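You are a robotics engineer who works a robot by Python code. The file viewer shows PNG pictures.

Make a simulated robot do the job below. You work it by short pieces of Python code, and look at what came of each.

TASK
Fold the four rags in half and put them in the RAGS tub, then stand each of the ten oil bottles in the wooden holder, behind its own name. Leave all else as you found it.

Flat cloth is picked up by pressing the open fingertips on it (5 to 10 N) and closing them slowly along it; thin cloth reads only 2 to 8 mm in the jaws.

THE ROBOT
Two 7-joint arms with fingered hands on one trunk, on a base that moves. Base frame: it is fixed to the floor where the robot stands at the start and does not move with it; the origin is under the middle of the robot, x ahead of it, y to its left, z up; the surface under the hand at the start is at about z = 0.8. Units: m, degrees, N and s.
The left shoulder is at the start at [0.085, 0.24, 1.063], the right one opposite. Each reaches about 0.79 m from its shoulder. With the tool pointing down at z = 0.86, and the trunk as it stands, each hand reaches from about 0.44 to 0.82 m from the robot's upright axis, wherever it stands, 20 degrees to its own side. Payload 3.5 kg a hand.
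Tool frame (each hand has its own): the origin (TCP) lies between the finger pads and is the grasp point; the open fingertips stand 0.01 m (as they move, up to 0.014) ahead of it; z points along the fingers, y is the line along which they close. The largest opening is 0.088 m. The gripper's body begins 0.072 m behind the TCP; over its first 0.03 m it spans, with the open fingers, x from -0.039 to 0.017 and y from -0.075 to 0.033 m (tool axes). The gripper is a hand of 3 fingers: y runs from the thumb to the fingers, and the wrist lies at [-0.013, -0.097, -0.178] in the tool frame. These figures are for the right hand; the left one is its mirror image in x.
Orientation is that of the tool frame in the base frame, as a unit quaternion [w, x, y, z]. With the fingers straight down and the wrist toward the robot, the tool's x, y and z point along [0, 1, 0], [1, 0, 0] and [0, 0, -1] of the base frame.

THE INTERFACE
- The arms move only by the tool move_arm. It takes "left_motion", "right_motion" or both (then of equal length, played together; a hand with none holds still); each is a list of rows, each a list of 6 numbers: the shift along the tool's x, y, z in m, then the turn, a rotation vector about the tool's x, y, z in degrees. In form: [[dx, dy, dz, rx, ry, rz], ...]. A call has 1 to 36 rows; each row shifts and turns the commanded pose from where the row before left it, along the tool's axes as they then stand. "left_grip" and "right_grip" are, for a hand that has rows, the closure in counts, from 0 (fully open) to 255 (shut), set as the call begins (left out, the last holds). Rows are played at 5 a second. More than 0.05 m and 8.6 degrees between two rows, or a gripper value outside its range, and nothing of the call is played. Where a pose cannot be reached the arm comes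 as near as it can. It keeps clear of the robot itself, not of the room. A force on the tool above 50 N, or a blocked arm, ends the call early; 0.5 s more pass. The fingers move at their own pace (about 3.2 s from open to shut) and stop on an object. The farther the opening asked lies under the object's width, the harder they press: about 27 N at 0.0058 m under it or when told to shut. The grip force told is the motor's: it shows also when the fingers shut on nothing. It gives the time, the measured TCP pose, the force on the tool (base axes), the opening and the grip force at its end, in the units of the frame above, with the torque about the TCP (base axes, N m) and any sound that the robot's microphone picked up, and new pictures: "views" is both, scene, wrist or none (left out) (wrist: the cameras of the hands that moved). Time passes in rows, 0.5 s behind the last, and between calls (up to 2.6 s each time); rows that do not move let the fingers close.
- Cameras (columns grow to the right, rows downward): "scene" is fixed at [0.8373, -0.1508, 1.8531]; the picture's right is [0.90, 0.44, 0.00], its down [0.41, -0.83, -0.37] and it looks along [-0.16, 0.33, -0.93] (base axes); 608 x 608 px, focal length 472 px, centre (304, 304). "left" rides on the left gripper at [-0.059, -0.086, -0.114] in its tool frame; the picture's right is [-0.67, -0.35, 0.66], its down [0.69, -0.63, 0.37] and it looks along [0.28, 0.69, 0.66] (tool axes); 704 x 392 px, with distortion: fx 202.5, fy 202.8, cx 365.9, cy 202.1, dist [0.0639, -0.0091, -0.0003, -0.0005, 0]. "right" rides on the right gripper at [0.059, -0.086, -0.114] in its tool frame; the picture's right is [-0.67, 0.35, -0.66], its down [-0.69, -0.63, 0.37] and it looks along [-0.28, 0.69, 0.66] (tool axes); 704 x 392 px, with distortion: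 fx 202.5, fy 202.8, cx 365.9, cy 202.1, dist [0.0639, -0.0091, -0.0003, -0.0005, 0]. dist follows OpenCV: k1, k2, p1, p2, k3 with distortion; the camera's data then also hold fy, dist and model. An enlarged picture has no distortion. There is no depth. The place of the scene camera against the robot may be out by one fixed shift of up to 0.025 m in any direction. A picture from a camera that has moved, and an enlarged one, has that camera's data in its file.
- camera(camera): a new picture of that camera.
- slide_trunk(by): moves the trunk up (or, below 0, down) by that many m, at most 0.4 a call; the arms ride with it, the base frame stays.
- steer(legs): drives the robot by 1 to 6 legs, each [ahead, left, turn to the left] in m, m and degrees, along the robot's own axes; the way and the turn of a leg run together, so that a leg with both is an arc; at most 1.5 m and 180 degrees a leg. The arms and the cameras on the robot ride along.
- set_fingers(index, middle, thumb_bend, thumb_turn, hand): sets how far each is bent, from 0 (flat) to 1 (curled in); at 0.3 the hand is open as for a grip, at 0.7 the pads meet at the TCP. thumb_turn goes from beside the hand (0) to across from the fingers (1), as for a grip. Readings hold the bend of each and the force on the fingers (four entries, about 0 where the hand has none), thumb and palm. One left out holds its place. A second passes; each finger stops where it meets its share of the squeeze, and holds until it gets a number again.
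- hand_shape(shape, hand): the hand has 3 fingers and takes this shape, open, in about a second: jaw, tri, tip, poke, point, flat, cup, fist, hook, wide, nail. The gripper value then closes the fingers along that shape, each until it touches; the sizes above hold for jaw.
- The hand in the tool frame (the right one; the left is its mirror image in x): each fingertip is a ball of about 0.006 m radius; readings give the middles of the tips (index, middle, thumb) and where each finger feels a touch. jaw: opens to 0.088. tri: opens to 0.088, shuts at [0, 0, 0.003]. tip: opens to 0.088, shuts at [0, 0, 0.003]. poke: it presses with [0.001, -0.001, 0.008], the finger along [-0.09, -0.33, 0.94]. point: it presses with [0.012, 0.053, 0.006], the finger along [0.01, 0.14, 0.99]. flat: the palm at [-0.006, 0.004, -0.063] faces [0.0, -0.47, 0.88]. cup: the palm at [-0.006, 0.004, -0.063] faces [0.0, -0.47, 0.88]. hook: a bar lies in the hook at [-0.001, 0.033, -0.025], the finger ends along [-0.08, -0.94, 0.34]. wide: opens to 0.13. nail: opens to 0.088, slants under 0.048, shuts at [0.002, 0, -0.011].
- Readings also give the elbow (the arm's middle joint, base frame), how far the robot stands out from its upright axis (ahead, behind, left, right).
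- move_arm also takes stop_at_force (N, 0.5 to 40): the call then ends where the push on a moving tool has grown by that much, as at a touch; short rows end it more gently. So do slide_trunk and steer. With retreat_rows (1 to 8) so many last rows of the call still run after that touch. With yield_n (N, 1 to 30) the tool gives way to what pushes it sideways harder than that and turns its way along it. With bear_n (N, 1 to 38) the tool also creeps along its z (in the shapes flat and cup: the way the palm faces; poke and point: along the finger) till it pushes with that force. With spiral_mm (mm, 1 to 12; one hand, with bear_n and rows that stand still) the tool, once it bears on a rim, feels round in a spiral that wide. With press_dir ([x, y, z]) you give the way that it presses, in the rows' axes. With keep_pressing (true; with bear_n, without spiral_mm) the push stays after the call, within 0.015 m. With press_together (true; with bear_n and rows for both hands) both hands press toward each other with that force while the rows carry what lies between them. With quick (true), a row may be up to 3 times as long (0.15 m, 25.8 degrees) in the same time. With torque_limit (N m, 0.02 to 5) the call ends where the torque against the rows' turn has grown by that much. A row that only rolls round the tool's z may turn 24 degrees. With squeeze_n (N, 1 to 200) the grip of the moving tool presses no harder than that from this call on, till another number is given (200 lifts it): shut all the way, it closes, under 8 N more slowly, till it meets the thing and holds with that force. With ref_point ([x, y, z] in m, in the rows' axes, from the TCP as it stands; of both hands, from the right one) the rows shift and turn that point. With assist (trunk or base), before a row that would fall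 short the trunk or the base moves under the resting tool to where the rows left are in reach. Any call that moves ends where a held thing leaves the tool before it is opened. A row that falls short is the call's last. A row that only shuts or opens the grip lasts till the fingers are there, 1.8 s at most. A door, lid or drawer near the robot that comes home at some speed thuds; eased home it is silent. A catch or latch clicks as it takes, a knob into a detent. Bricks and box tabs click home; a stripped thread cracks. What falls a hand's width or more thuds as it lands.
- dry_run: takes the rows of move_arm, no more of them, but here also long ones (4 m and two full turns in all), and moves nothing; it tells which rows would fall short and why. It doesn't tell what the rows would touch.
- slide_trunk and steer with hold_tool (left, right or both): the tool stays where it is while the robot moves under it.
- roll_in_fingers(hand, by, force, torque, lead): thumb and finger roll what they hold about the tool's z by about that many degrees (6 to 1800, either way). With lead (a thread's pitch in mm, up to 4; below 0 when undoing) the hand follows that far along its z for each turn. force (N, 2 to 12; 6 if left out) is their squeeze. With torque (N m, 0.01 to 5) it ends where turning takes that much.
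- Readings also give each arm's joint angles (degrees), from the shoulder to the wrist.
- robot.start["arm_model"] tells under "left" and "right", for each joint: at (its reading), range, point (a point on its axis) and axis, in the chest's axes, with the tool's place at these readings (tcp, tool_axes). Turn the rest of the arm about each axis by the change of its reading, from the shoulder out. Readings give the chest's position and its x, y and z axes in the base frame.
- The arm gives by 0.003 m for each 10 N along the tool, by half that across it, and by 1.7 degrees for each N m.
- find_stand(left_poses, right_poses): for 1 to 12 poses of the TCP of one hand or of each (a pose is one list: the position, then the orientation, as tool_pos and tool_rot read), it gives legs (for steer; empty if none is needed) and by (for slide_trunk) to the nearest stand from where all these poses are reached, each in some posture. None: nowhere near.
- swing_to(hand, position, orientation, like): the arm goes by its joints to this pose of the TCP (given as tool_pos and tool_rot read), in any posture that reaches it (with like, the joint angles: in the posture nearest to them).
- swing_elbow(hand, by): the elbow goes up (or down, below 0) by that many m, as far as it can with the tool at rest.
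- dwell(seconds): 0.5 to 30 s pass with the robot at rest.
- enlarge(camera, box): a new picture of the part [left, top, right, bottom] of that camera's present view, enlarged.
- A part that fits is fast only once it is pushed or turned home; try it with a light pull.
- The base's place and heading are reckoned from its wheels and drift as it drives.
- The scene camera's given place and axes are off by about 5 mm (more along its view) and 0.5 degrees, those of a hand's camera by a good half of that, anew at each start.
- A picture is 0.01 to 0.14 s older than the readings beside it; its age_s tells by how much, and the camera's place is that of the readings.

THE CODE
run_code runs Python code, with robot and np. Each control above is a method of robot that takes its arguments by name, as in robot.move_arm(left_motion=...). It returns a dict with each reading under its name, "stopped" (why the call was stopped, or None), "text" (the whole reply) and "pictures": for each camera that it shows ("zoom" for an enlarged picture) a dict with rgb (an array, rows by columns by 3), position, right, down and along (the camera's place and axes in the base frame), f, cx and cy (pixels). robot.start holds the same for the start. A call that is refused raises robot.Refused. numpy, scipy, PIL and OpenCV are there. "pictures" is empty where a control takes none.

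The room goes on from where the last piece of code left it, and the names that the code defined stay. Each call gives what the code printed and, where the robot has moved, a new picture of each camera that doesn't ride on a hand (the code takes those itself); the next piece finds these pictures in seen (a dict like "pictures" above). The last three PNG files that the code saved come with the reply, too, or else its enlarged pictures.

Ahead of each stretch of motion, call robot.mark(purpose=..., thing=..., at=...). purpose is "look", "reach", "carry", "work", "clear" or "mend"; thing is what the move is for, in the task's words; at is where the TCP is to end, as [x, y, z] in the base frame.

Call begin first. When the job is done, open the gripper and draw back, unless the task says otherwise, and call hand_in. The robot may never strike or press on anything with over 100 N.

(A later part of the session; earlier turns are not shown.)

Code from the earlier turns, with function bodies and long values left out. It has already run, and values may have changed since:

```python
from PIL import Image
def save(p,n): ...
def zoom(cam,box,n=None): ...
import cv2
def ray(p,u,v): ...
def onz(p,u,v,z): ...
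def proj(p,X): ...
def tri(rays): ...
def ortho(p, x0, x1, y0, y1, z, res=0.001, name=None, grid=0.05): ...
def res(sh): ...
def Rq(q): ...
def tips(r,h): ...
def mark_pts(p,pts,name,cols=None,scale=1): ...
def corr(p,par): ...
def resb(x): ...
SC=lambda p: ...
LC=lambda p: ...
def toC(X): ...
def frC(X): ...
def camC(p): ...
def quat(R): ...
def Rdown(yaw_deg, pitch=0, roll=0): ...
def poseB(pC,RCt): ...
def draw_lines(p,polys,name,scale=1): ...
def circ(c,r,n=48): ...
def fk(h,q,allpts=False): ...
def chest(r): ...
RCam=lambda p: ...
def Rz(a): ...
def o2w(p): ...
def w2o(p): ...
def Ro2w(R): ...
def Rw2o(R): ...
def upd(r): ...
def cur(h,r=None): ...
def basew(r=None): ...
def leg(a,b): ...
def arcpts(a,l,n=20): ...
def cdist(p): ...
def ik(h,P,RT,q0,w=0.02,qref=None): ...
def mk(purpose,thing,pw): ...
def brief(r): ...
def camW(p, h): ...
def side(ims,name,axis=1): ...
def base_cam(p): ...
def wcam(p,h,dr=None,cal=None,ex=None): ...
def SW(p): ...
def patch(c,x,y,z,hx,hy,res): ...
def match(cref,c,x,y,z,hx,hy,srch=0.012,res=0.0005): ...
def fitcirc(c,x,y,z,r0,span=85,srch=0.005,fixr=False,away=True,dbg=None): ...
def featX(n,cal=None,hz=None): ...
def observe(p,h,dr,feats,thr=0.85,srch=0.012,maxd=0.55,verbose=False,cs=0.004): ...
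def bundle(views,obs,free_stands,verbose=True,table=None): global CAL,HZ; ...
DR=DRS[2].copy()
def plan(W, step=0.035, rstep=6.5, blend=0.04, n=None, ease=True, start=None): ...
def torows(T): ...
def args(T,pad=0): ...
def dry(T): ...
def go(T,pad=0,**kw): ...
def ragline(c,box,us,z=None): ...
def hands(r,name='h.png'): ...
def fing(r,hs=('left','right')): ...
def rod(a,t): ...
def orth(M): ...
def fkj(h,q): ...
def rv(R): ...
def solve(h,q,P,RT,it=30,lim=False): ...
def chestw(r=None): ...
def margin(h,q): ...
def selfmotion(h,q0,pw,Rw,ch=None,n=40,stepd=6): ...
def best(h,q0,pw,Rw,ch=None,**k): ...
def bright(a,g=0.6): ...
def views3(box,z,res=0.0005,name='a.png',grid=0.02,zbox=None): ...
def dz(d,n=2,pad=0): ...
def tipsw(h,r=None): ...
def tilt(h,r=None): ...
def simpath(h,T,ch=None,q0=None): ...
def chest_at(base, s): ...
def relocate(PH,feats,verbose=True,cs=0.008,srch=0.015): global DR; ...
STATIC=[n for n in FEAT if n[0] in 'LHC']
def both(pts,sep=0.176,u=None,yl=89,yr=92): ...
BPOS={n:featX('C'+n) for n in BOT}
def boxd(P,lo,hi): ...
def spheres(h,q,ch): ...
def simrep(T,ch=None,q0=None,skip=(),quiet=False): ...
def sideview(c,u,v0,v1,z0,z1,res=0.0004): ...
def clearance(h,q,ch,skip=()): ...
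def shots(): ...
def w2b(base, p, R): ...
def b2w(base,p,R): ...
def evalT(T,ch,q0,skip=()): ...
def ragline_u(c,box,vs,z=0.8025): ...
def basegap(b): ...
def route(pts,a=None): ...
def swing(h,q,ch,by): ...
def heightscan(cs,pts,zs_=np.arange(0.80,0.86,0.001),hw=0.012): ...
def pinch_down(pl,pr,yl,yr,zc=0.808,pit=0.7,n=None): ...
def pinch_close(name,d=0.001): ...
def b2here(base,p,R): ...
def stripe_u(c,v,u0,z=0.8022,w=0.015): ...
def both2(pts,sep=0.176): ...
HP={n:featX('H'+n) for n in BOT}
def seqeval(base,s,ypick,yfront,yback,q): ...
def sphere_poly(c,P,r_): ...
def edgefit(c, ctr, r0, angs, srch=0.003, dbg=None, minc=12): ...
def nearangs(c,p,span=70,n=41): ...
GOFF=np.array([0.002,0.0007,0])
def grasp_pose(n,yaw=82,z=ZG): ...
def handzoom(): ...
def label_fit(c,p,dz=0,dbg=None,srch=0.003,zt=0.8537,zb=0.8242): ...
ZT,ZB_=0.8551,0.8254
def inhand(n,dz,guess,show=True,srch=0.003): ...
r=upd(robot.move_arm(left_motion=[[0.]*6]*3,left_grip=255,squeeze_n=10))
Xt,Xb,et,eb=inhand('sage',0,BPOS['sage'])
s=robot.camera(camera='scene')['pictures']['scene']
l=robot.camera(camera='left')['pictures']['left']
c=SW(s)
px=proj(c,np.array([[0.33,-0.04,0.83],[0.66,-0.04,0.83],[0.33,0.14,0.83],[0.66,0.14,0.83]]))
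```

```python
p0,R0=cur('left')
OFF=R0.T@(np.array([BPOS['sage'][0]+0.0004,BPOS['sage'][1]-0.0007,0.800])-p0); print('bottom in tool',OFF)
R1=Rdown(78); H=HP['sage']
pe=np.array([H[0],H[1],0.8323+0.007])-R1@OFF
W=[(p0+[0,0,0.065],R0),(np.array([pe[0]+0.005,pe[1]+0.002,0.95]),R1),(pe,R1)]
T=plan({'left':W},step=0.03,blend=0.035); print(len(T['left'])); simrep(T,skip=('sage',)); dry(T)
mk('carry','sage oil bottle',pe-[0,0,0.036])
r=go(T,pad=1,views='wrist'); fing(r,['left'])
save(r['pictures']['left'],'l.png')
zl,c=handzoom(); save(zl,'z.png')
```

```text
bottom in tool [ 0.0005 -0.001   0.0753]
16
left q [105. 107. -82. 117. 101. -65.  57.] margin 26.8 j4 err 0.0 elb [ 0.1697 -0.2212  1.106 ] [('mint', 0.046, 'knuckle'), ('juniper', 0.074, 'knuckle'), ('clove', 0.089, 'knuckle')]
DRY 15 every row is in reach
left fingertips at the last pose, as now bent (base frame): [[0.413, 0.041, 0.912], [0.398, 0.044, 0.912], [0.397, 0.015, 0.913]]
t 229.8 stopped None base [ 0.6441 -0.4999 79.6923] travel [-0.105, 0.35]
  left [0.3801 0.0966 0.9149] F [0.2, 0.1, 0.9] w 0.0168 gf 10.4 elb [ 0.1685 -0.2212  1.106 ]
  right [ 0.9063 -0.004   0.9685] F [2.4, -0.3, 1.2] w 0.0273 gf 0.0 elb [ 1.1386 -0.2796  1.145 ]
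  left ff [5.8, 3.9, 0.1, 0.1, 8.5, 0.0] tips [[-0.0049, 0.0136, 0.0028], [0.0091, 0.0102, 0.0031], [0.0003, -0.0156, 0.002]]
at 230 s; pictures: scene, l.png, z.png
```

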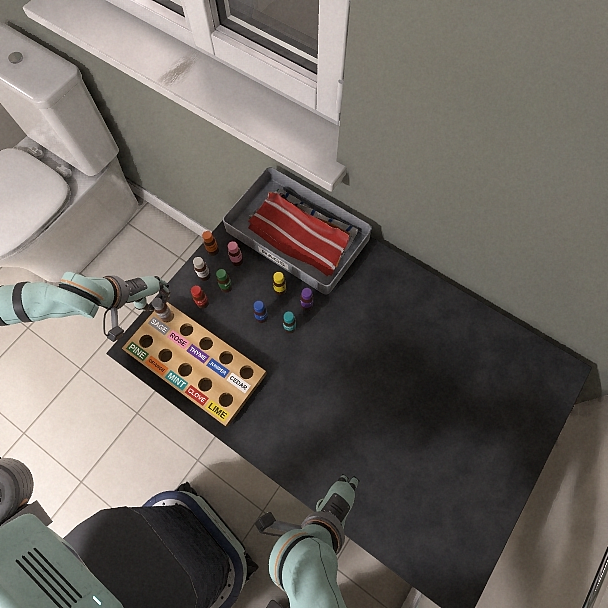

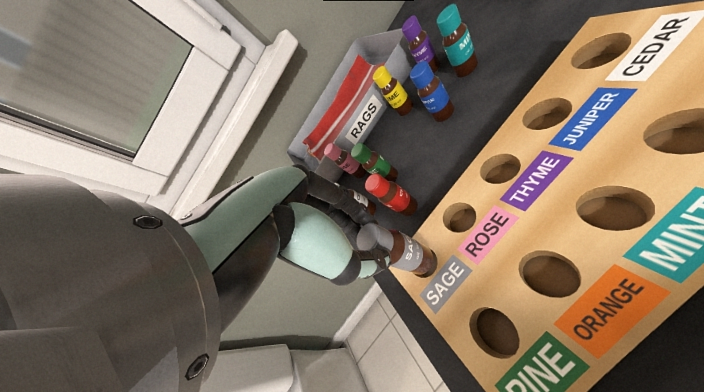

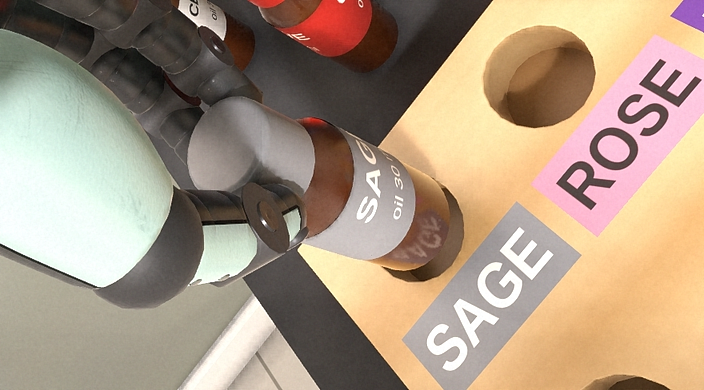

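```python
l=r['pictures']['left']
feats=[f for f in STATIC if f not in ('Csage','Hsage')]
DR0=DR.copy()
ob=relocate({'left':l},feats)
pc,Rc=cur('left'); print(pc)
dz=pc[2]-0.8753
Xt,Xb,et,eb=inhand('sage',dz,H)
print('label top',Xt-H,et,'bot',Xb-H,eb)
zl,c=handzoom(); dbg=[]
for n in ['sage','rose']:
    X,e=edgefit(c,HP[n],0.0155,nearangs(c,HP[n],60 if n=='sage' else 170),srch=0.003,dbg=dbg); print(n,X-HP[n],e)
side(dbg,'b.png')
cs=SW(robot.camera(camera='scene')['pictures']['scene']); u=proj(cs,H+[0,0,0.02]); print(u)
zs=zoom('scene',[int(u[0]-50),int(u[1]-50),int(u[0]+50),int(u[1]+50)],'zs.png')
```

```text
relocate {'left': ['Lrose', 'Lthyme', 'Ljuniper', 'Lorange', 'Cclove', 'Clime', 'Hrose', 'Hthyme', 'Hjuniper', 'Hcedar', 'Hpine', 'Horange', 'Hmint']} DR [-0.0106 -0.008   1.5923] -> [-0.0101 -0.0065  1.4413] res 1.56 0.29
[0.3809 0.097  0.9149]
label top [ 0.0031 -0.0007  0.0624] 3.892179744066464e-05 bot [ 0.0027 -0.0013  0.0327] 5.9491171740127385e-05
sage [ 0.0005 -0.0008  0.    ] 4.94180274558699e-05
rose [ 0.0001 -0.0008  0.    ] 5.383033733058831e-05
[164.9176 313.0271]
at 230 s; pictures: a.png, b.png, zs.png
```

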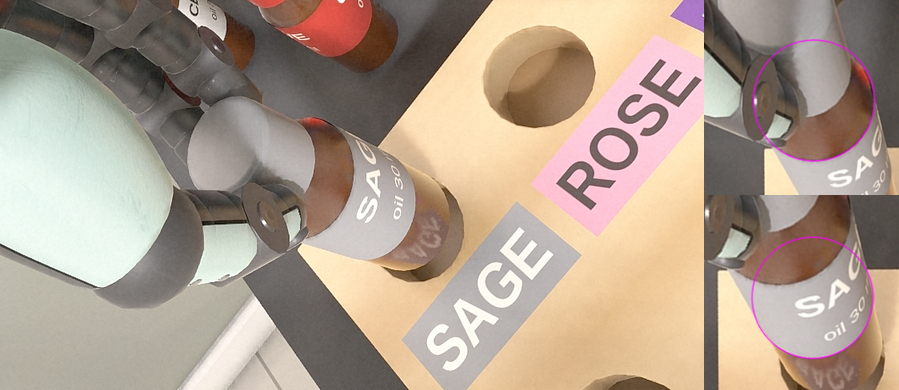

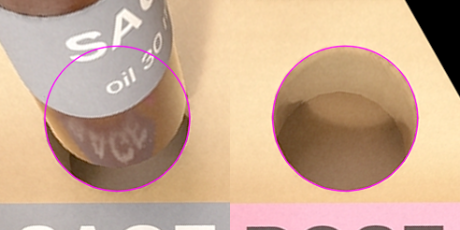

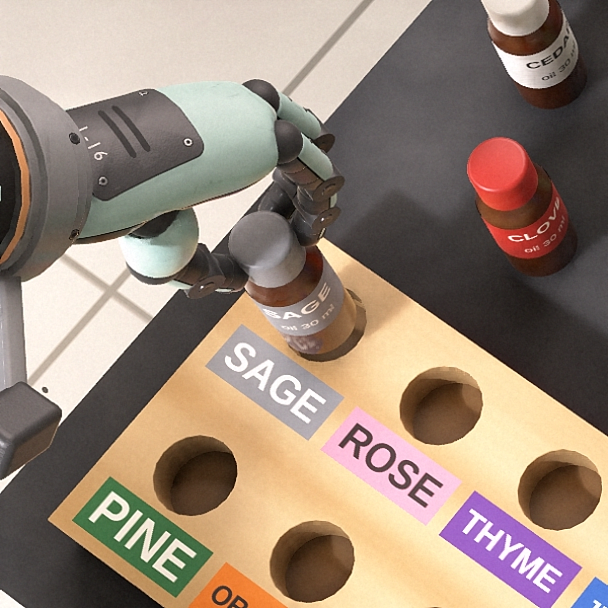

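```python
cz=SW(zs); dbg=[]
(Xt2,e1),(Xb2,e2)=label_fit(cz,H+[0.002,-0.001,0],dz,dbg,0.003,ZT,ZB_); print('scene label',Xt2-H,e1,Xb2-H,e2)
X,e=edgefit(cz,H,0.0155,nearangs(cz,H,60),srch=0.003,dbg=dbg); print('scene hole',X-H,e)
X,rad,e=fitcirc(cz,H[0]+0.003,H[1],0.8828+dz,0.01135,span=100,fixr=True); print('scene cap',X-H,e)
side(dbg,'b.png')
# hole depth
zz=zoom('left',[460,170,680,370]); cc=wcam(zz,'left'); im=np.ascontiguousarray(bright(zz['rgb'],0.55)).copy()
for n in ['orange','mint','pine']:
    for z_,col in ((0.8323,(255,0,255)),(0.812,(0,255,0)),(0.806,(0,255,255)),(0.800,(255,0,0))):
        q=proj(cc,circ(np.r_[HP[n][:2],z_],0.0155,40))
        for a in q: cv2.circle(im,(int(round(a[0])),int(round(a[1]))),1,col,-1)
Image.fromarray(im).save('d.png')
X0=np.r_[HP['rose'][:2]+[0.0001,-0.0008],0]
im=np.ascontiguousarray(bright(zl['rgb'],0.6)).copy()
for z_,col in ((0.8323,(255,0,255)),(0.812,(0,255,0)),(0.806,(0,255,255)),(0.800,(255,0,0))):
    X0[2]=z_
    for a in proj(c,circ(X0,0.0155,40)): cv2.circle(im,(int(round(a[0])),int(round(a[1]))),1,col,-1)
Image.fromarray(im[0:220,420:660]).resize((720,660)).save('e.png')
```

```text
scene label [ 0.0025 -0.0003  0.0624] 4.241651976694821e-05 [ 0.0024 -0.0008  0.0327] 3.6046676139931885e-05
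scene hole [ 0.0004 -0.      0.    ] 4.7998655349790545e-05
scene cap [ 0.0029 -0.0002  0.0901] 0.00025922056068487624
at 230 s; pictures: b.png, d.png, e.png
```

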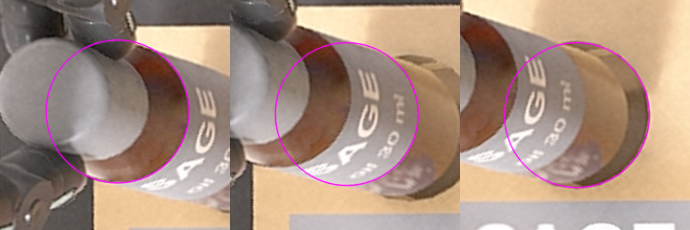

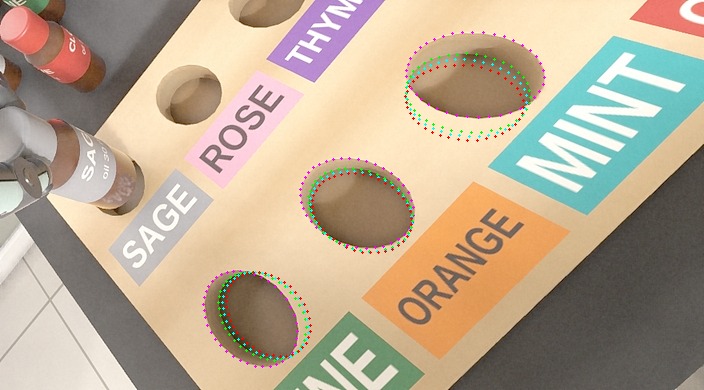

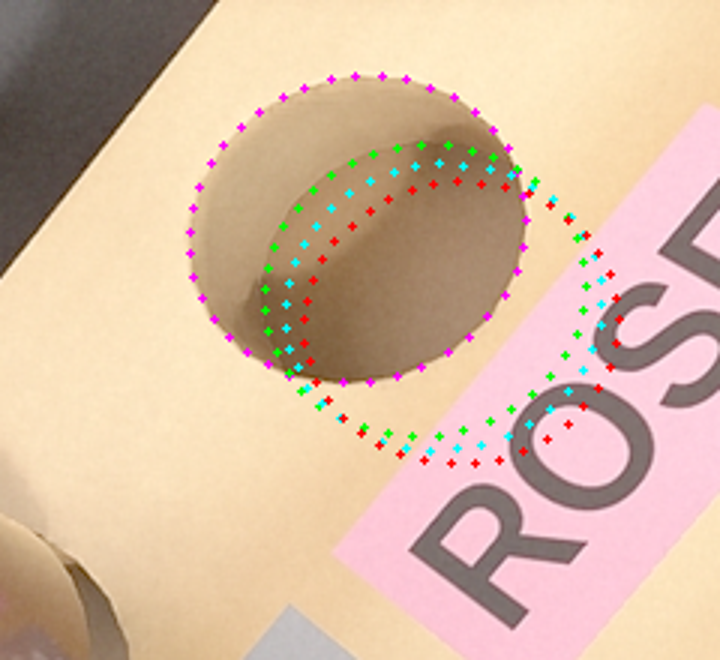

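```python
ZF=0.812
def wrows(R,steps):
    return [list(map(float,R.T@np.array(s,float)))+[0.,0.,0.] for s in steps]
def insert(corr,zb,extra=0.0008,F=6):
    # zb: present height of the bottle's bottom
    pc,Rc=cur('left'); st=[]
    a=max(zb-(0.8323+0.002),0.001)
    st+= [[corr[0]*0.7,corr[1]*0.7,-a*0.45],[corr[0]*0.3,corr[1]*0.3,-a*0.55]]
    rem=zb-a-ZF+extra
    prof=np.array([2,2,2.5,4,4.5,3.5,2,1.3,1.0]); prof=prof/prof.sum()*rem
    st+=[[0,0,-d] for d in prof]
    r=upd(robot.move_arm(left_motion=wrows(Rc,st),stop_at_force=F,views='wrist')); brief(r); fing(r,['left'])
    print([x for x in r['text'].split('\n') if 'ound' in x or 'stop' in x])
    return r
r=insert([-0.002,0.001],0.8+dz)
zl,c=handzoom(); save(zl,'z.png')
```

```text
t 232.3 stopped None base [ 0.6433 -0.5002 79.5413] travel [-0.105, 0.35]
  left [0.3788 0.0981 0.8869] F [0.8, 0.2, 0.1] w 0.0168 gf 9.7 elb [ 0.169  -0.2181  1.101 ]
  right [ 0.9068 -0.005   0.9685] F [2.6, -0.1, 1.3] w 0.0273 gf 0.1 elb [ 1.1383 -0.2812  1.145 ]
  left ff [5.6, 4.0, 0.1, 0.0, 8.6, 0.0] tips [[-0.0049, 0.0136, 0.0028], [0.0091, 0.0102, 0.0031], [0.0003, -0.0156, 0.002]]
[]
at 232 s; pictures: scene, z.png
```

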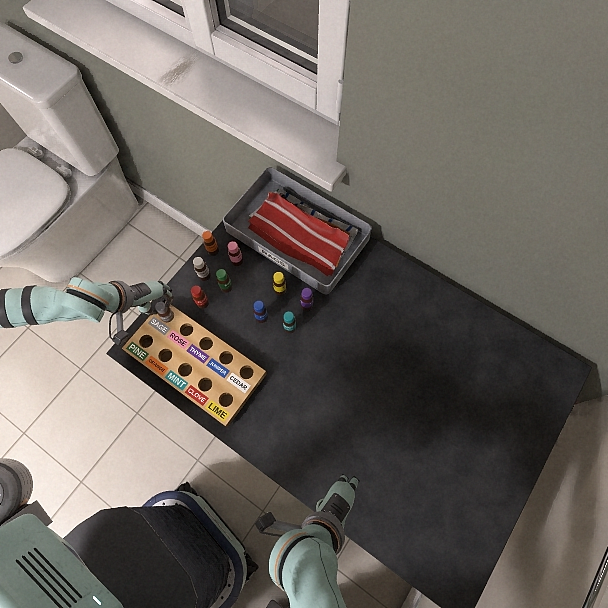

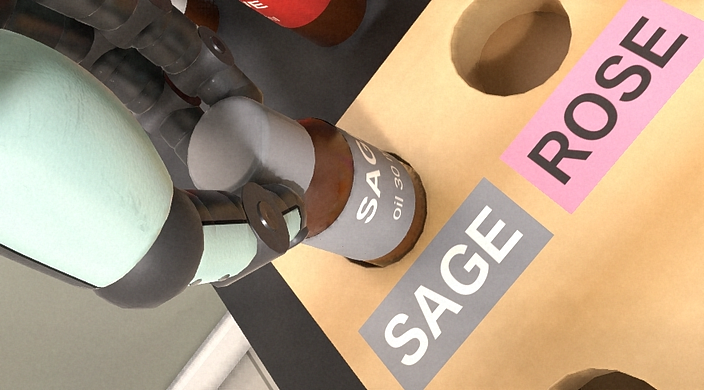

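```python
BP0={k:v.copy() for k,v in BPOS.items()}
placed=[]
def set_placed(n):
    placed.append(n); BPOS[n]=np.r_[HP[n][:2],0.8948]
def reach_plan(n,yaw=82,zt=0.935):
    p0,R0=cur('left'); pg,Rg=grasp_pose(n,yaw)
    d=np.r_[(pg-p0)[:2],0]; d/=np.linalg.norm(d)
    W=[(np.r_[p0[:2],zt],R0),(np.r_[pg[:2],zt-0.003],Rg),(pg,Rg)]
    return plan({'left':W},step=0.03,blend=0.028),pg
set_placed('sage')
T,pg=reach_plan('pine'); print(len(T['left'])); print(np.array([p for p,R in T['left']])); simrep(T,skip=('sage','pine')); dry(T)
```

```text
12
[[0.3788 0.0981 0.8869]
 [0.3788 0.0981 0.8984]
 [0.3793 0.0991 0.9202]
 [0.3847 0.1128 0.9338]
 [0.395  0.1387 0.9341]
 [0.4056 0.1654 0.9336]
 [0.4162 0.192  0.933 ]
 [0.4267 0.2183 0.9321]
 [0.4334 0.2351 0.921 ]
 [0.4348 0.2386 0.9004]
 [0.4348 0.2386 0.8832]
 [0.4348 0.2386 0.876 ]]
left q [101.  77. -81.  83.  96. -64.  56.] margin 26.0 j4 err 0.0 elb [ 0.2525 -0.0961  1.0698] [('rose', 0.053, 'knuckle'), ('cedar', 0.053, 'knuckle'), ('clove', 0.055, 'palm')]
DRY 11 every row is in reach
left fingertips at the last pose, as now bent (base frame): [[0.492, 0.17, 0.873], [0.477, 0.171, 0.873], [0.478, 0.143, 0.874]]
at 232 s; pictures: scene
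```

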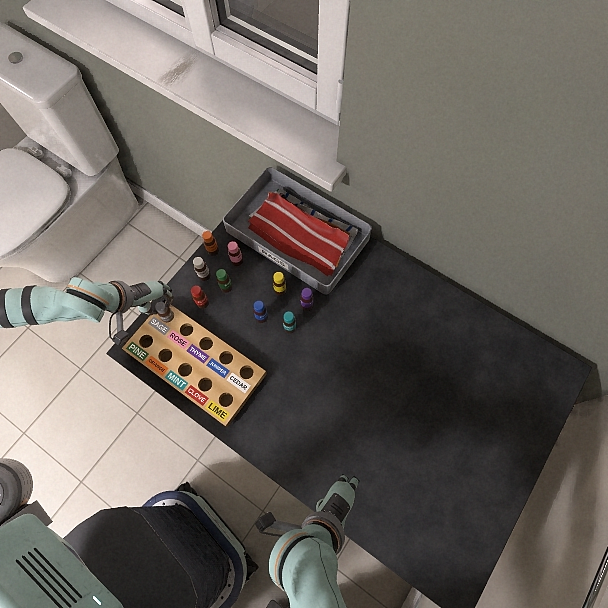

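```python
def release(n):
    p0,R0=cur('left'); mk('clear',n+' oil bottle',p0)
    r=upd(robot.move_arm(left_motion=[[0.]*6],left_grip=140)); print('open',r['time'],r['left_grip_width'],r['left_finger forces'],r['stopped'],[x for x in r['text'].split('\n') if 'ound' in x]); return r
def measure_pick(n):
    pc,Rc=cur('left')
    Xt,Xb,et,eb=inhand(n,0,BP0[n],srch=0.004)
    Xm=(Xt+Xb)/2; want=pc+Rc@GOFF; err=(Xm-want)[:2]
    print(n,'top',(Xt-BP0[n])[:2],round(et,5),'bot',(Xb-BP0[n])[:2],round(eb,5),'bottle - grasp point',err)
    return err,Xm
r=release('sage')
assert r['left_grip_width']>0.034
T,pg=reach_plan('pine'); mk('reach','pine oil bottle',pg)
r=go(T,views='wrist'); save(r['pictures']['left'],'l.png')
err,Xm=measure_pick('pine')
```

```text
open 233.7 0.0378 [0.0, 0.1, 0.1, 0.0, 0.0, 0.1] None []
t 236.2 stopped None base [ 0.6433 -0.5002 79.5413] travel [-0.105, 0.35]
  left [0.435  0.2388 0.8757] F [0.3, 0.9, 1.9] w 0.0381 gf 0.1 elb [ 0.2504 -0.099   1.074 ]
  right [ 0.9069 -0.005   0.9685] F [2.1, -0.4, 1.4] w 0.0273 gf 0.0 elb [ 1.1385 -0.2822  1.144 ]
pine top [ 0.0007 -0.0003] 4e-05 bot [ 0.0007 -0.0002] 4e-05 bottle - grasp point [ 0.0005 -0.0004]
at 236 s; pictures: scene, l.png, a.png
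```

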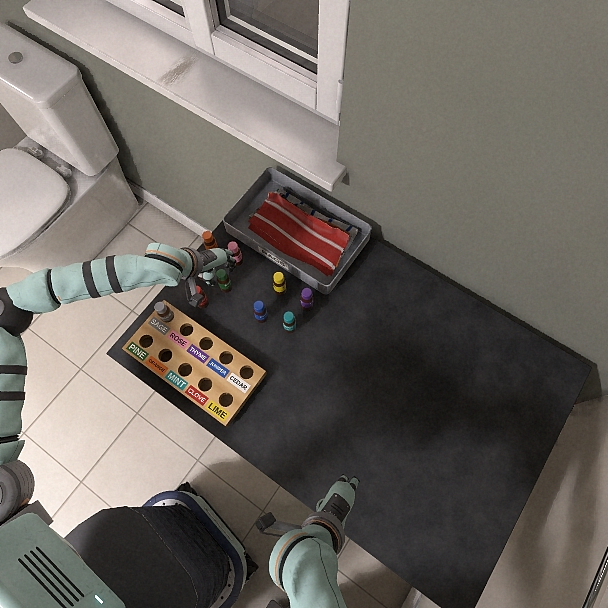

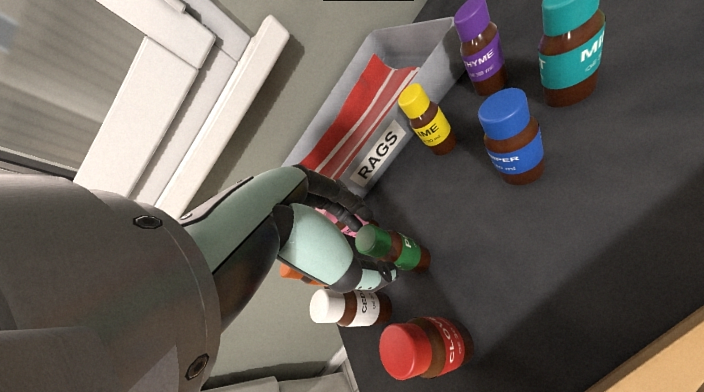

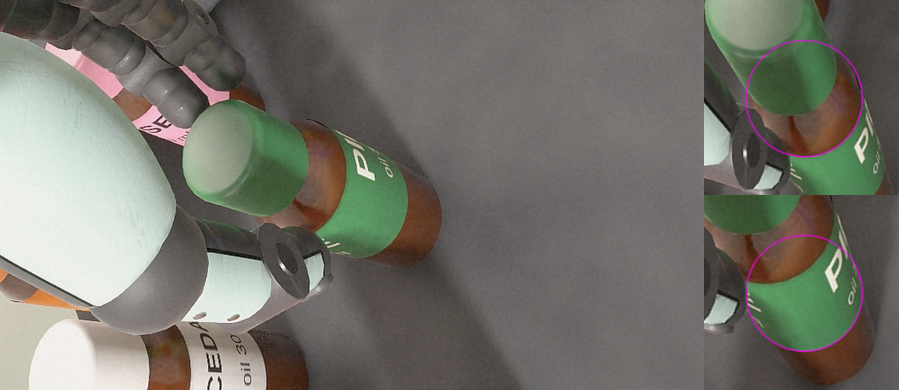

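```python
def bottle_clear(T,OFF,n):
    P=np.array([p+R@OFF for p,R in T['left']]); t=np.linspace(0,len(P)-1,200)
    Q=np.stack([np.interp(t,np.arange(len(P)),P[:,k]) for k in range(3)],1); out={}
    for m,b in BPOS.items():
        if m==n: continue
        dr=np.linalg.norm(Q[:,:2]-b[:2],axis=1)-0.030; dzz=Q[:,2]-b[2]
        out[m]=np.hypot(np.maximum(dr,0),np.maximum(dzz,0)).min()
    d=boxd(Q[:-25]+[0,0,0],[0.344-0.015,-0.035,0.7],[0.66,0.139,0.8323]); out['holder']=d.min()
    return sorted([(round(float(v),3),k) for k,v in out.items()])[:3]
def close(n,err):
    pc,Rc=cur('left'); e=np.r_[err,0] if np.linalg.norm(err)>0.0009 else np.zeros(3)
    r=upd(robot.move_arm(left_motion=wrows(Rc,[e,[0,0,0],[0,0,0]]),left_grip=255,squeeze_n=10))
    print('closed',r['time'],r['left_grip_width'],r['left_finger_force'],r['left_finger forces'],r['stopped'])
    return r
G={}
def inhand_off(n):
    pc,Rc=cur('left'); Xt,Xb,et,eb=inhand(n,0,BP0[n],srch=0.004)
    Xm=(Xt+Xb)/2; OFF=Rc.T@(np.r_[Xm[:2],0.800]-pc); G['zg']=pc[2]; G['OFF']=OFF
    print('in hand',OFF,'top-bot',(Xt-Xb)[:2],et,eb); return OFF
def carry_plan(n,OFF,yaw,zc,via=None,blend=0.03):
    p0,R0=cur('left'); R1=Rdown(yaw); H=HP[n]
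    pe=np.array([H[0],H[1],0.8323+0.006])-R1@OFF
    W=[(np.r_[p0[:2],zc],R0)]
    if via is not None: W.append((np.array(via),Rdown((yaw+82)/2)))
    W+=[(np.r_[pe[:2],zc],R1),(pe,R1)]
    return plan({'left':W},step=0.03,blend=blend),pe
r=close('pine',err)
OFF=inhand_off('pine')
T,pe=carry_plan('pine',OFF,72,0.988); print(len(T['left']),bottle_clear(T,OFF,'pine')); simrep(T,skip=('pine',)); dry(T)
cs=SW(robot.camera(camera='scene')['pictures']['scene']); u=proj(cs,HP['sage']+[0,0,0.02])
zs=zoom('scene',[int(u[0]-50),int(u[1]-50),int(u[0]+50),int(u[1]+50)],'zs.png'); cz=SW(zs)
print(label_fit(cz,HP['sage'],0.012,None,0.003,ZT,ZB_)[0][0]-HP['sage'], fitcirc(cz,*BPOS['sage'],0.01135,span=100,fixr=True)[0]-HP['sage'])
```

```text
closed 238.4 0.0156 8.4 [5.3, 1.7, 0.0, 0.1, 7.2, 0.0] None
in hand [ 0.0025 -0.001   0.0758] top-bot [-0.0009 -0.0008] 4.1469987906907896e-05 5.8446884979263675e-05
17 [(0.017, 'sage'), (0.029, 'clove'), (0.031, 'holder')]
left q [110. 119. -86. 132. 103. -63.  53.] margin 11.9 j4 err 0.0 elb [ 0.1519 -0.2828  1.1062] [('rose', 0.053, 'knuckle'), ('cedar', 0.053, 'knuckle'), ('clove', 0.054, 'palm')]
DRY 16 every row is in reach
left fingertips at the last pose, as now bent (base frame): [[0.4, -0.035, 0.911], [0.387, -0.027, 0.911], [0.381, -0.058, 0.912]]
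[-0.0002 -0.0001  0.0348] [ 0.0001 -0.0002  0.0625]
at 238 s; pictures: scene, a.png, zs.png
```

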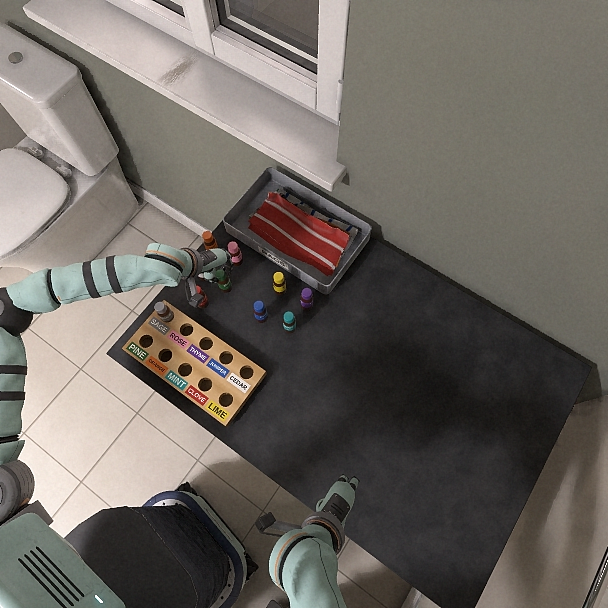

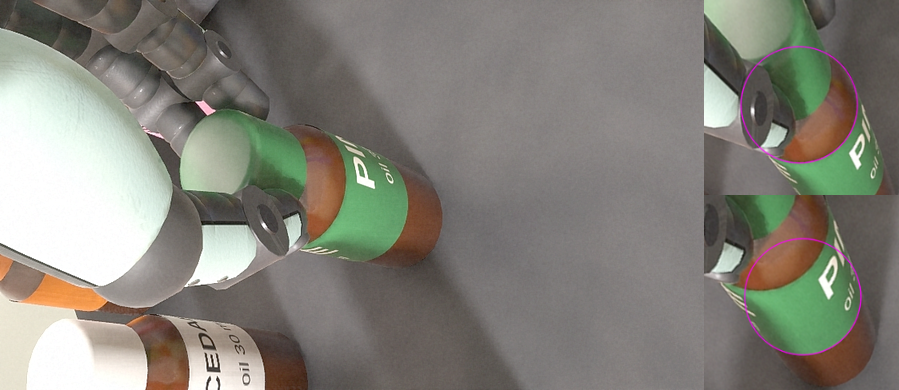

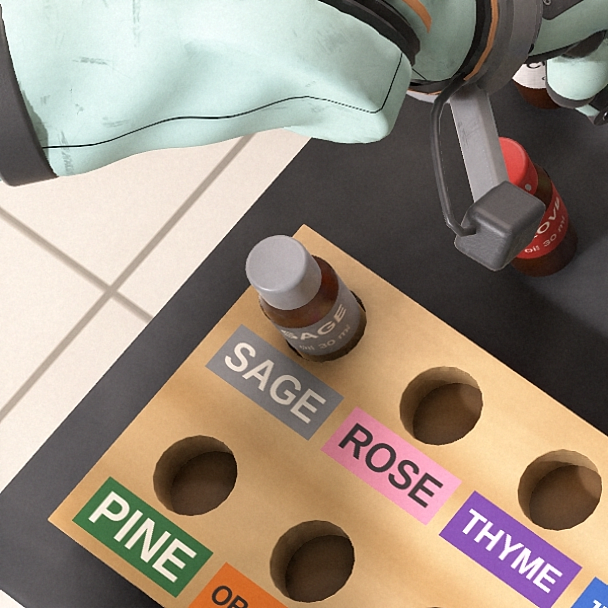

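```python
def measure_place(n,show=True):
    pc,Rc=cur('left'); H=HP[n]; dz=pc[2]-G['zg']; guess=pc+Rc@G['OFF']; res=[]
    zl,c=handzoom()
    cs=SW(seen['scene']); u=proj(cs,H+[0,0,0.02]); zs=zoom('scene',[int(u[0]-50),int(u[1]-50),int(u[0]+50),int(u[1]+50)]); cz=SW(zs)
    D=[]
    for nm,cc in (('hand',c),('scene',cz)):
        dbg=[]
        (Xt,et),(Xb,eb)=label_fit(cc,guess,dz,dbg,0.004,ZT,ZB_)
        Xh,eh=edgefit(cc,H,0.0155,nearangs(cc,H,60),srch=0.003,dbg=dbg)
        sl=(Xt-Xb)[:2]/(ZT-ZB_); Xf=Xb[:2]-sl*(ZB_-0.800)
        print(nm,'foot-hole',np.round(Xf-Xh[:2],4),'label low-hole',np.round((Xb-Xh)[:2],4),'lean deg',np.round(np.degrees(sl),1),'hole-HP',np.round((Xh-H)[:2],4),'fit',np.round([et,eb,eh],5))
        res.append((Xf-Xh[:2],sl,max(et,eb,eh)))
        while len(dbg)<3: dbg.append(np.zeros((230,230,3),np.uint8))
        D.append(np.concatenate(dbg,1))
    top=np.concatenate([cv2.resize(bright(zl['rgb'],0.8),(830,460)),cv2.resize(zs['rgb'],(460,460))],1)
    bot=cv2.resize(np.concatenate(D,1),(1290,215))
    side([top,bot],'a.png',0)
    return res,0.8+dz
OFF=OFF+[-0.001,0.0012,0]; G['OFF']=OFF
T,pe=carry_plan('pine',OFF,72,0.988)
mk('carry','pine oil bottle',pe-[0,0,0.026])
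r=go(T,pad=1,views='both'); seen=r['pictures']; fing(r,['left'])
res,zb=measure_place('pine'); print(zb)
```

```text
t 241.9 stopped None base [ 0.6433 -0.5002 79.5413] travel [-0.105, 0.35]
  left [0.38   0.022  0.9144] F [1.1, -0.7, 1.8] w 0.0159 gf 10.0 elb [ 0.1514 -0.2865  1.109 ]
  right [ 0.9067 -0.005   0.9686] F [2.4, -0.7, 1.4] w 0.0273 gf 0.0 elb [ 1.1383 -0.2812  1.145 ]
  left ff [6.9, 2.6, 0.1, 0.1, 9.6, 0.0] tips [[-0.0047, 0.0118, 0.0025], [0.0083, 0.0114, 0.0031], [0.0001, -0.0163, 0.0028]]
hand foot-hole [-0.0008  0.0011] label low-hole [-0.0012  0.0007] lean deg [-0.9 -0.9] hole-HP [ 0.0005 -0.0013] fit [0.0001 0.     0.0001]
scene foot-hole [-0.0033  0.0005] label low-hole [-0.0017 -0.0001] lean deg [ 3.6 -1.5] hole-HP [ 0.0004 -0.0001] fit [0.0002 0.0001 0.    ]
0.8386
at 242 s; pictures: scene, a.png
```

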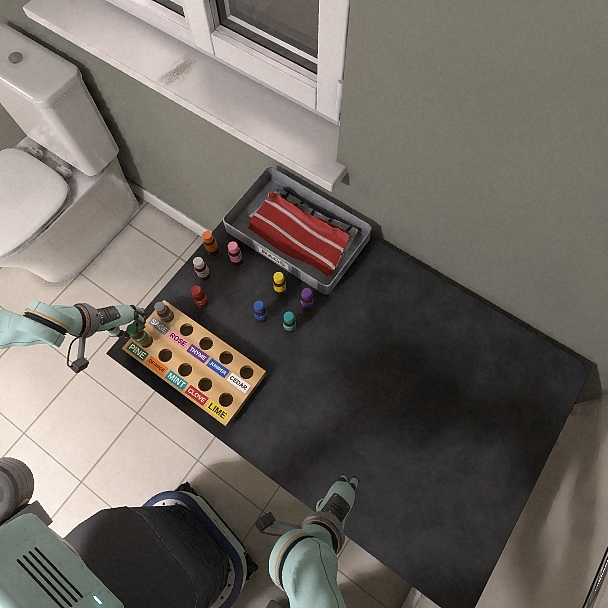

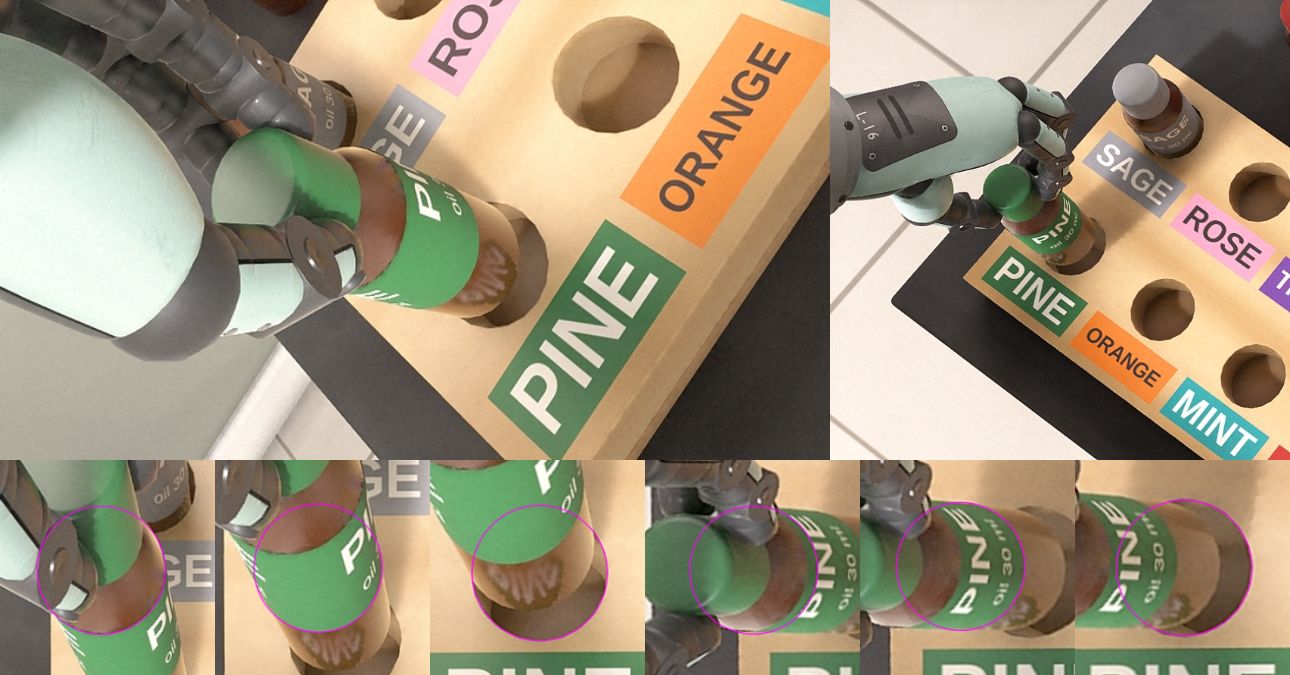

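```python
r=insert([0.0010,-0.0007],zb,extra=0.0012)
zl,c=handzoom(); save(zl,'z.png')
```

```text
t 244.6 stopped None base [ 0.6433 -0.5002 79.5413] travel [-0.105, 0.35]
  left [0.3809 0.0217 0.8864] F [1.0, 0.8, 1.4] w 0.0159 gf 10.6 elb [ 0.1526 -0.2822  1.108 ]
  right [ 0.9068 -0.005   0.9685] F [2.5, -0.5, 1.5] w 0.0273 gf 0.1 elb [ 1.1383 -0.2812  1.145 ]
  left ff [6.8, 2.8, 0.1, 0.0, 9.6, 0.0] tips [[-0.0047, 0.0118, 0.0025], [0.0083, 0.0114, 0.0031], [0.0001, -0.0163, 0.0028]]
[]
at 245 s; pictures: scene, z.png
```

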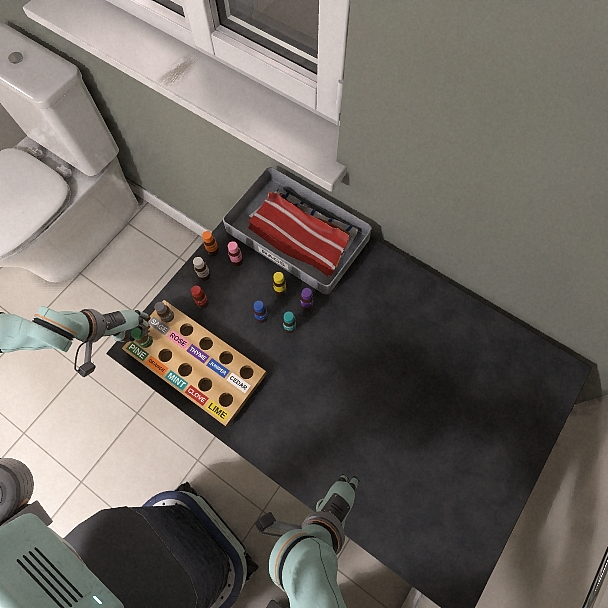

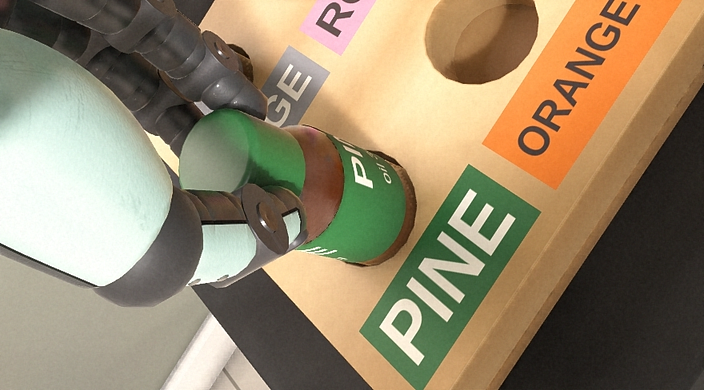

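```python
pc,Rc=cur('left'); dz=pc[2]-G['zg']
Xt,Xb,et,eb=inhand('pine',dz,HP['pine'],show=False); print('before release',Xt-HP['pine'],Xb-HP['pine'],dz)
GOFF=np.array([0.0015,-0.0008,0])
r=release('pine'); assert r['left_grip_width']>0.034
Xt,Xb,et,eb=inhand('pine',dz,HP['pine'],show=False); print('after release',Xt-HP['pine'],Xb-HP['pine'],dz)
set_placed('pine')
T,pg=reach_plan('rose'); simrep(T,skip=('pine','rose')); dry(T)
mk('reach','rose oil bottle',pg)
r=go(T,views='wrist'); save(r['pictures']['left'],'l.png')
err,Xm=measure_pick('rose')
```

```text
before release [-0.0003 -0.0012  0.0334] [ 0.0013 -0.0037  0.0037] 0.010599999999999943
open 246.0 0.0378 [0.1, 0.0, 0.1, 0.0, 0.1, 0.1] None []
after release [ 0.0007 -0.0011  0.0334] [ 0.0011 -0.0037  0.0037] 0.010599999999999943
left q [102.  64. -80.  53. 106. -63.  34.] margin 10.5 j4 err 0.0 elb [ 0.3073 -0.0594  1.0527] [('sage', 0.053, 'knuckle'), ('orange', 0.056, 'knuckle'), ('cedar', 0.063, 'palm')]
DRY 16 every row is in reach
left fingertips at the last pose, as now bent (base frame): [[0.487, 0.257, 0.872], [0.473, 0.261, 0.873], [0.466, 0.21, 0.874]]
t 249.5 stopped None base [ 0.6433 -0.5002 79.5413] travel [-0.105, 0.35]
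  left [0.4126 0.3115 0.8761] F [0.6, 0.2, 1.1] w 0.0381 gf 0.0 elb [ 0.3044 -0.0614  1.058 ]
  right [ 0.907  -0.0051  0.9686] F [2.6, -1.1, 2.4] w 0.0273 gf 0.1 elb [ 1.1385 -0.2822  1.144 ]
rose top [0.0008 0.0001] 6e-05 bot [0.0009 0.0001] 5e-05 bottle - grasp point [-0.0003 -0.0002]
at 250 s; pictures: scene, l.png, a.png
```

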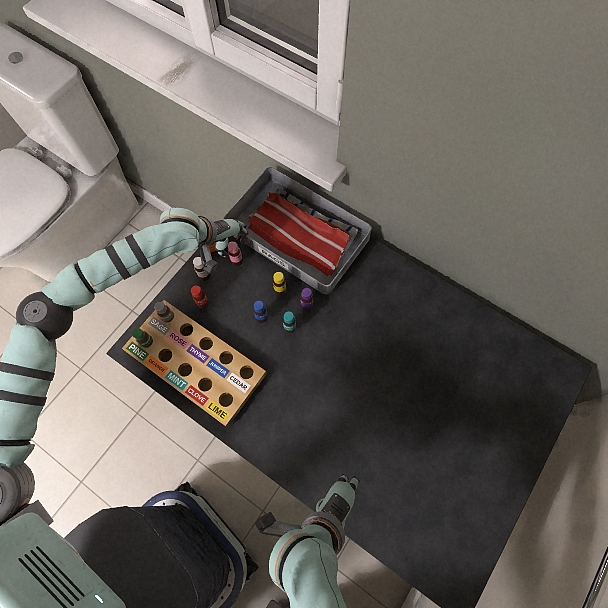

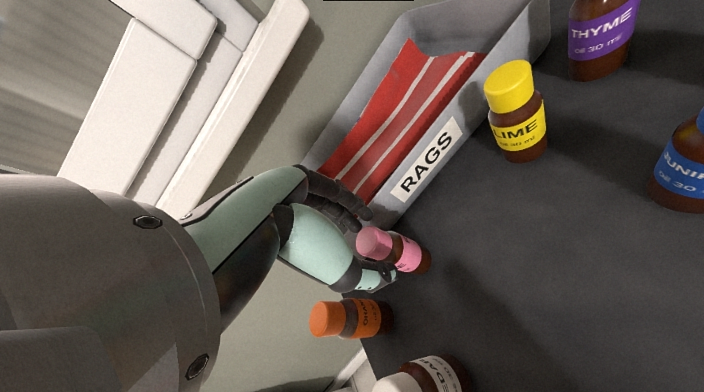

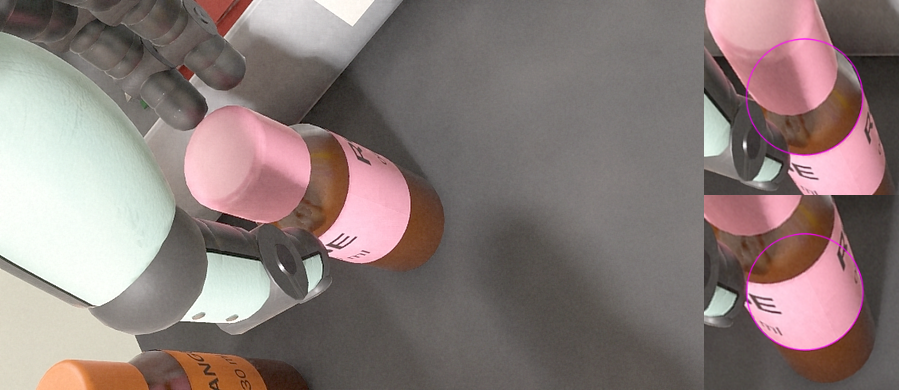

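```python
def pick_and_carry(n,err,yaw,zc,via=None):
    global seen
    r=close(n,err); assert 0.012<r['left_grip_width']<0.021 and r['left_finger_force']>4
    OFF=inhand_off(n)
    T,pe=carry_plan(n,OFF,yaw,zc,via); bc=bottle_clear(T,OFF,n); print(len(T['left']),bc); simrep(T,skip=(n,)); dry(T)
    assert bc[0][0]>0.009
    mk('carry',n+' oil bottle',pe-[0,0,0.027])
    r=go(T,pad=1,views='both'); seen=r['pictures']; fing(r,['left'])
    return measure_place(n)
res,zb=pick_and_carry('rose',err,78,0.975); print(zb)
```

```text
closed 251.7 0.0138 8.6 [6.0, 2.6, 0.0, 0.1, 8.2, 0.0] None
in hand [ 0.0022 -0.0012  0.0766] top-bot [-0.0001  0.    ] 4.842609541950288e-05 5.480671077391641e-05
16 [(0.016, 'clove'), (0.025, 'cedar'), (0.027, 'sage')]
left q [113.  99. -88. 120.  97. -70.  71.] margin 24.1 j4 err 0.0 elb [ 0.1891 -0.1829  1.1098] [('orange', 0.057, 'knuckle'), ('cedar', 0.064, 'palm'), ('rimF', 0.07, 'knuckle')]
DRY 15 every row is in reach
left fingertips at the last pose, as now bent (base frame): [[0.47, 0.028, 0.91], [0.456, 0.034, 0.911], [0.454, 0.005, 0.911]]
t 255.2 stopped None base [ 0.6433 -0.5002 79.5413] travel [-0.105, 0.35]
  left [0.4387 0.0975 0.9142] F [0.7, -0.2, 0.6] w 0.0144 gf 10.1 elb [ 0.1879 -0.183   1.108 ]
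  right [ 0.9068 -0.005   0.9686] F [2.6, -0.8, 1.8] w 0.0273 gf 0.0 elb [ 1.1383 -0.2812  1.145 ]
  left ff [7.6, 2.7, 0.0, 0.0, 9.8, 0.0] tips [[-0.0063, 0.0118, 0.0049], [0.009, 0.0127, 0.0032], [-0.0001, -0.0157, 0.0031]]
hand foot-hole [-0.0004  0.0007] label low-hole [-0.0002  0.0006] lean deg [ 0.4 -0.1] hole-HP [ 0.0005 -0.001 ] fit [0.0001 0.0001 0.0001]
scene foot-hole [-0.0006  0.0002] label low-hole [-0.0005  0.0003] lean deg [0.3 0.2] hole-HP [ 0.0004 -0.    ] fit [0.     0.0001 0.0001]
0.8376
at 255 s; pictures: scene, a.png
```

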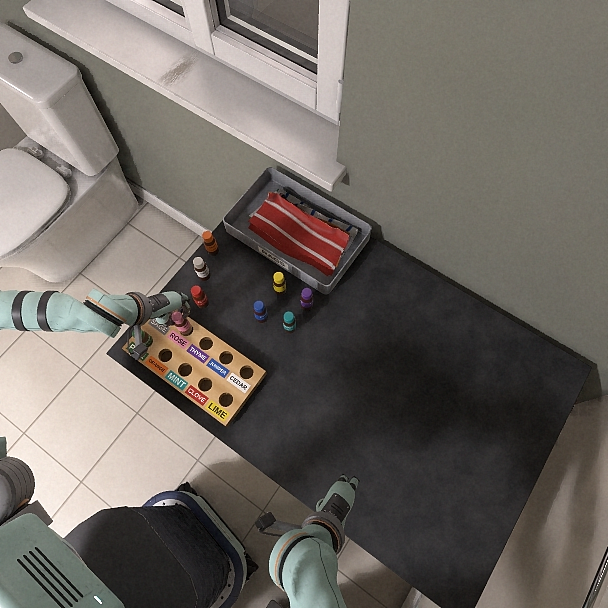

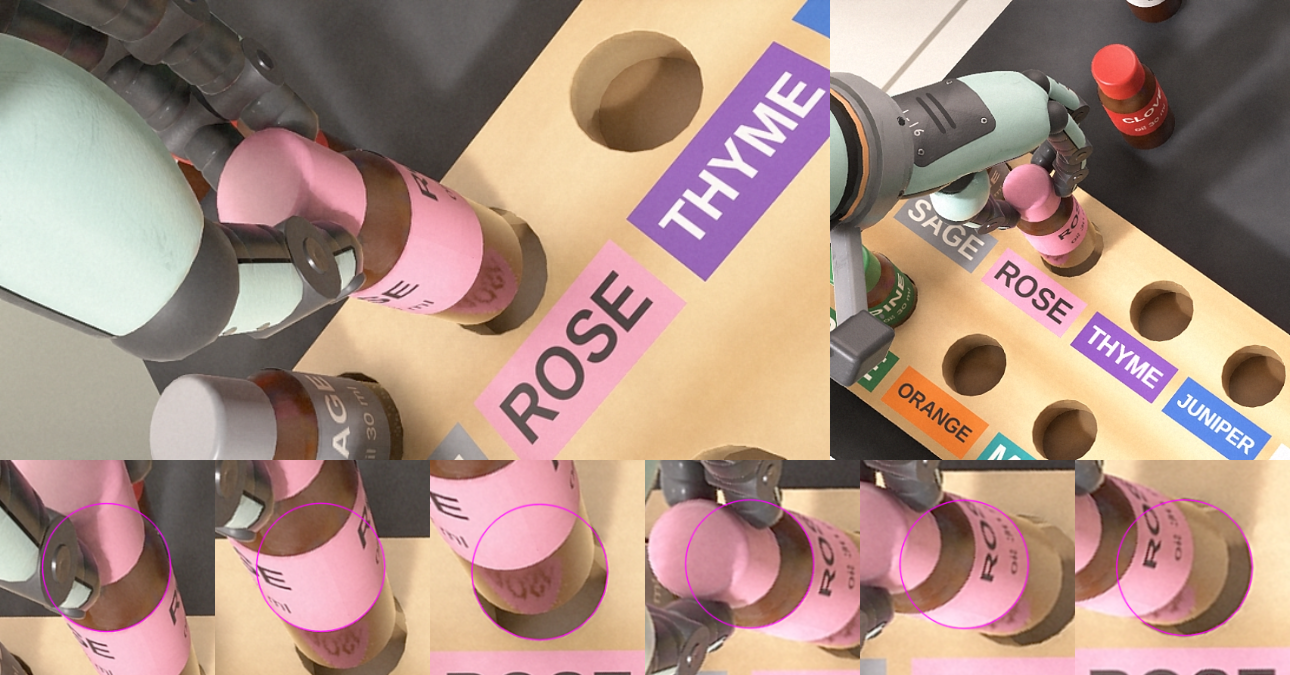

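```python
def put_and_reach(n,corr,zb,nxt,yaw=82,extra=0.0012):
    r=insert(corr,zb,extra=extra)
    zf=0.8+cur('left')[0][2]-G['zg']; print('foot z',zf)
    assert not r['stopped'] and zf<0.8125 and abs(r['left_force'][2])<7
    r=release(n); assert r['left_grip_width']>0.034
    Xt,Xb,et,eb=inhand(n,0.011,HP[n],show=False); print('after release',Xt-HP[n],et)
    assert np.linalg.norm((Xt-HP[n])[:2])<0.0035
    set_placed(n)
    if nxt is None: return
    T,pg=reach_plan(nxt,yaw); simrep(T,skip=(n,nxt)); dry(T)
    mk('reach',nxt+' oil bottle',pg)
    r=go(T,views='wrist'); save(r['pictures']['left'],'l.png')
    return measure_pick(nxt)
pc,Rc=cur('left'); st=(pc-[0,0,0.027],Rc)
pg,Rg=grasp_pose('orange')
T=plan({'left':[(np.r_[pc[:2],0.935],Rc),(np.r_[pg[:2],0.932],Rg),(pg,Rg),(np.r_[pg[:2],0.975],Rg)]},step=0.03,blend=0.028); simrep(T,skip=('rose','orange')); dry(T)
err,Xm=put_and_reach('rose',[0.0005,-0.0005],zb,'orange')
```

```text
left q [111.  70. -80.  46. 118. -75.  24.] margin 24.3 j4 err 0.0 elb [ 0.2924 -0.0756  1.0954] [('cedar', 0.071, 'palm'), ('sage', 0.073, 'knuckle'), ('clove', 0.087, 'knuckle')]
DRY 16 every row is in reach
left fingertips at the last pose, as now bent (base frame): [[0.414, 0.244, 0.972], [0.4, 0.249, 0.973], [0.399, 0.219, 0.973]]
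t 257.7 stopped None base [ 0.6433 -0.5002 79.5413] travel [-0.105, 0.35]
  left [0.4395 0.097  0.8867] F [0.9, -0.2, 1.0] w 0.0144 gf 9.9 elb [ 0.1893 -0.1797  1.105 ]
  right [ 0.9069 -0.005   0.9685] F [2.4, 0.0, 1.8] w 0.0273 gf 0.0 elb [ 1.1385 -0.2822  1.146 ]
  left ff [7.5, 2.7, 0.1, 0.0, 9.8, 0.1] tips [[-0.0063, 0.0118, 0.0049], [0.009, 0.0127, 0.0032], [-0.0001, -0.0157, 0.0031]]
[]
foot z 0.8101000000000002
open 259.3 0.039 [0.0, 0.0, 0.0, 0.0, 0.0, 0.1] None []
after release [ 0.0006 -0.0016  0.0338] 5.044287745792353e-05
left q [102.  72. -84.  54. 114. -59.  24.] margin 23.1 j4 err 0.0 elb [ 0.2743 -0.0791  1.061 ] [('sage', 0.051, 'knuckle'), ('cedar', 0.058, 'palm'), ('clove', 0.065, 'knuckle')]
DRY 14 every row is in reach
left fingertips at the last pose, as now bent (base frame): [[0.417, 0.257, 0.874], [0.404, 0.263, 0.874], [0.396, 0.21, 0.874]]
t 262.7 stopped None base [ 0.6433 -0.5002 79.5413] travel [-0.105, 0.35]
  left [0.3444 0.2991 0.8767] F [0.8, 0.4, 3.0] w 0.039 gf 0.1 elb [ 0.2697 -0.0822  1.06  ]
  right [ 0.9069 -0.0051  0.9686] F [2.7, -0.4, 1.6] w 0.0273 gf 0.1 elb [ 1.1385 -0.2822  1.146 ]
orange top [ 0.0003 -0.0004] 4e-05 bot [ 0.0004 -0.0003] 5e-05 bottle - grasp point [ 0.0001 -0.0006]
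at 263 s; pictures: scene, l.png, a.png
```

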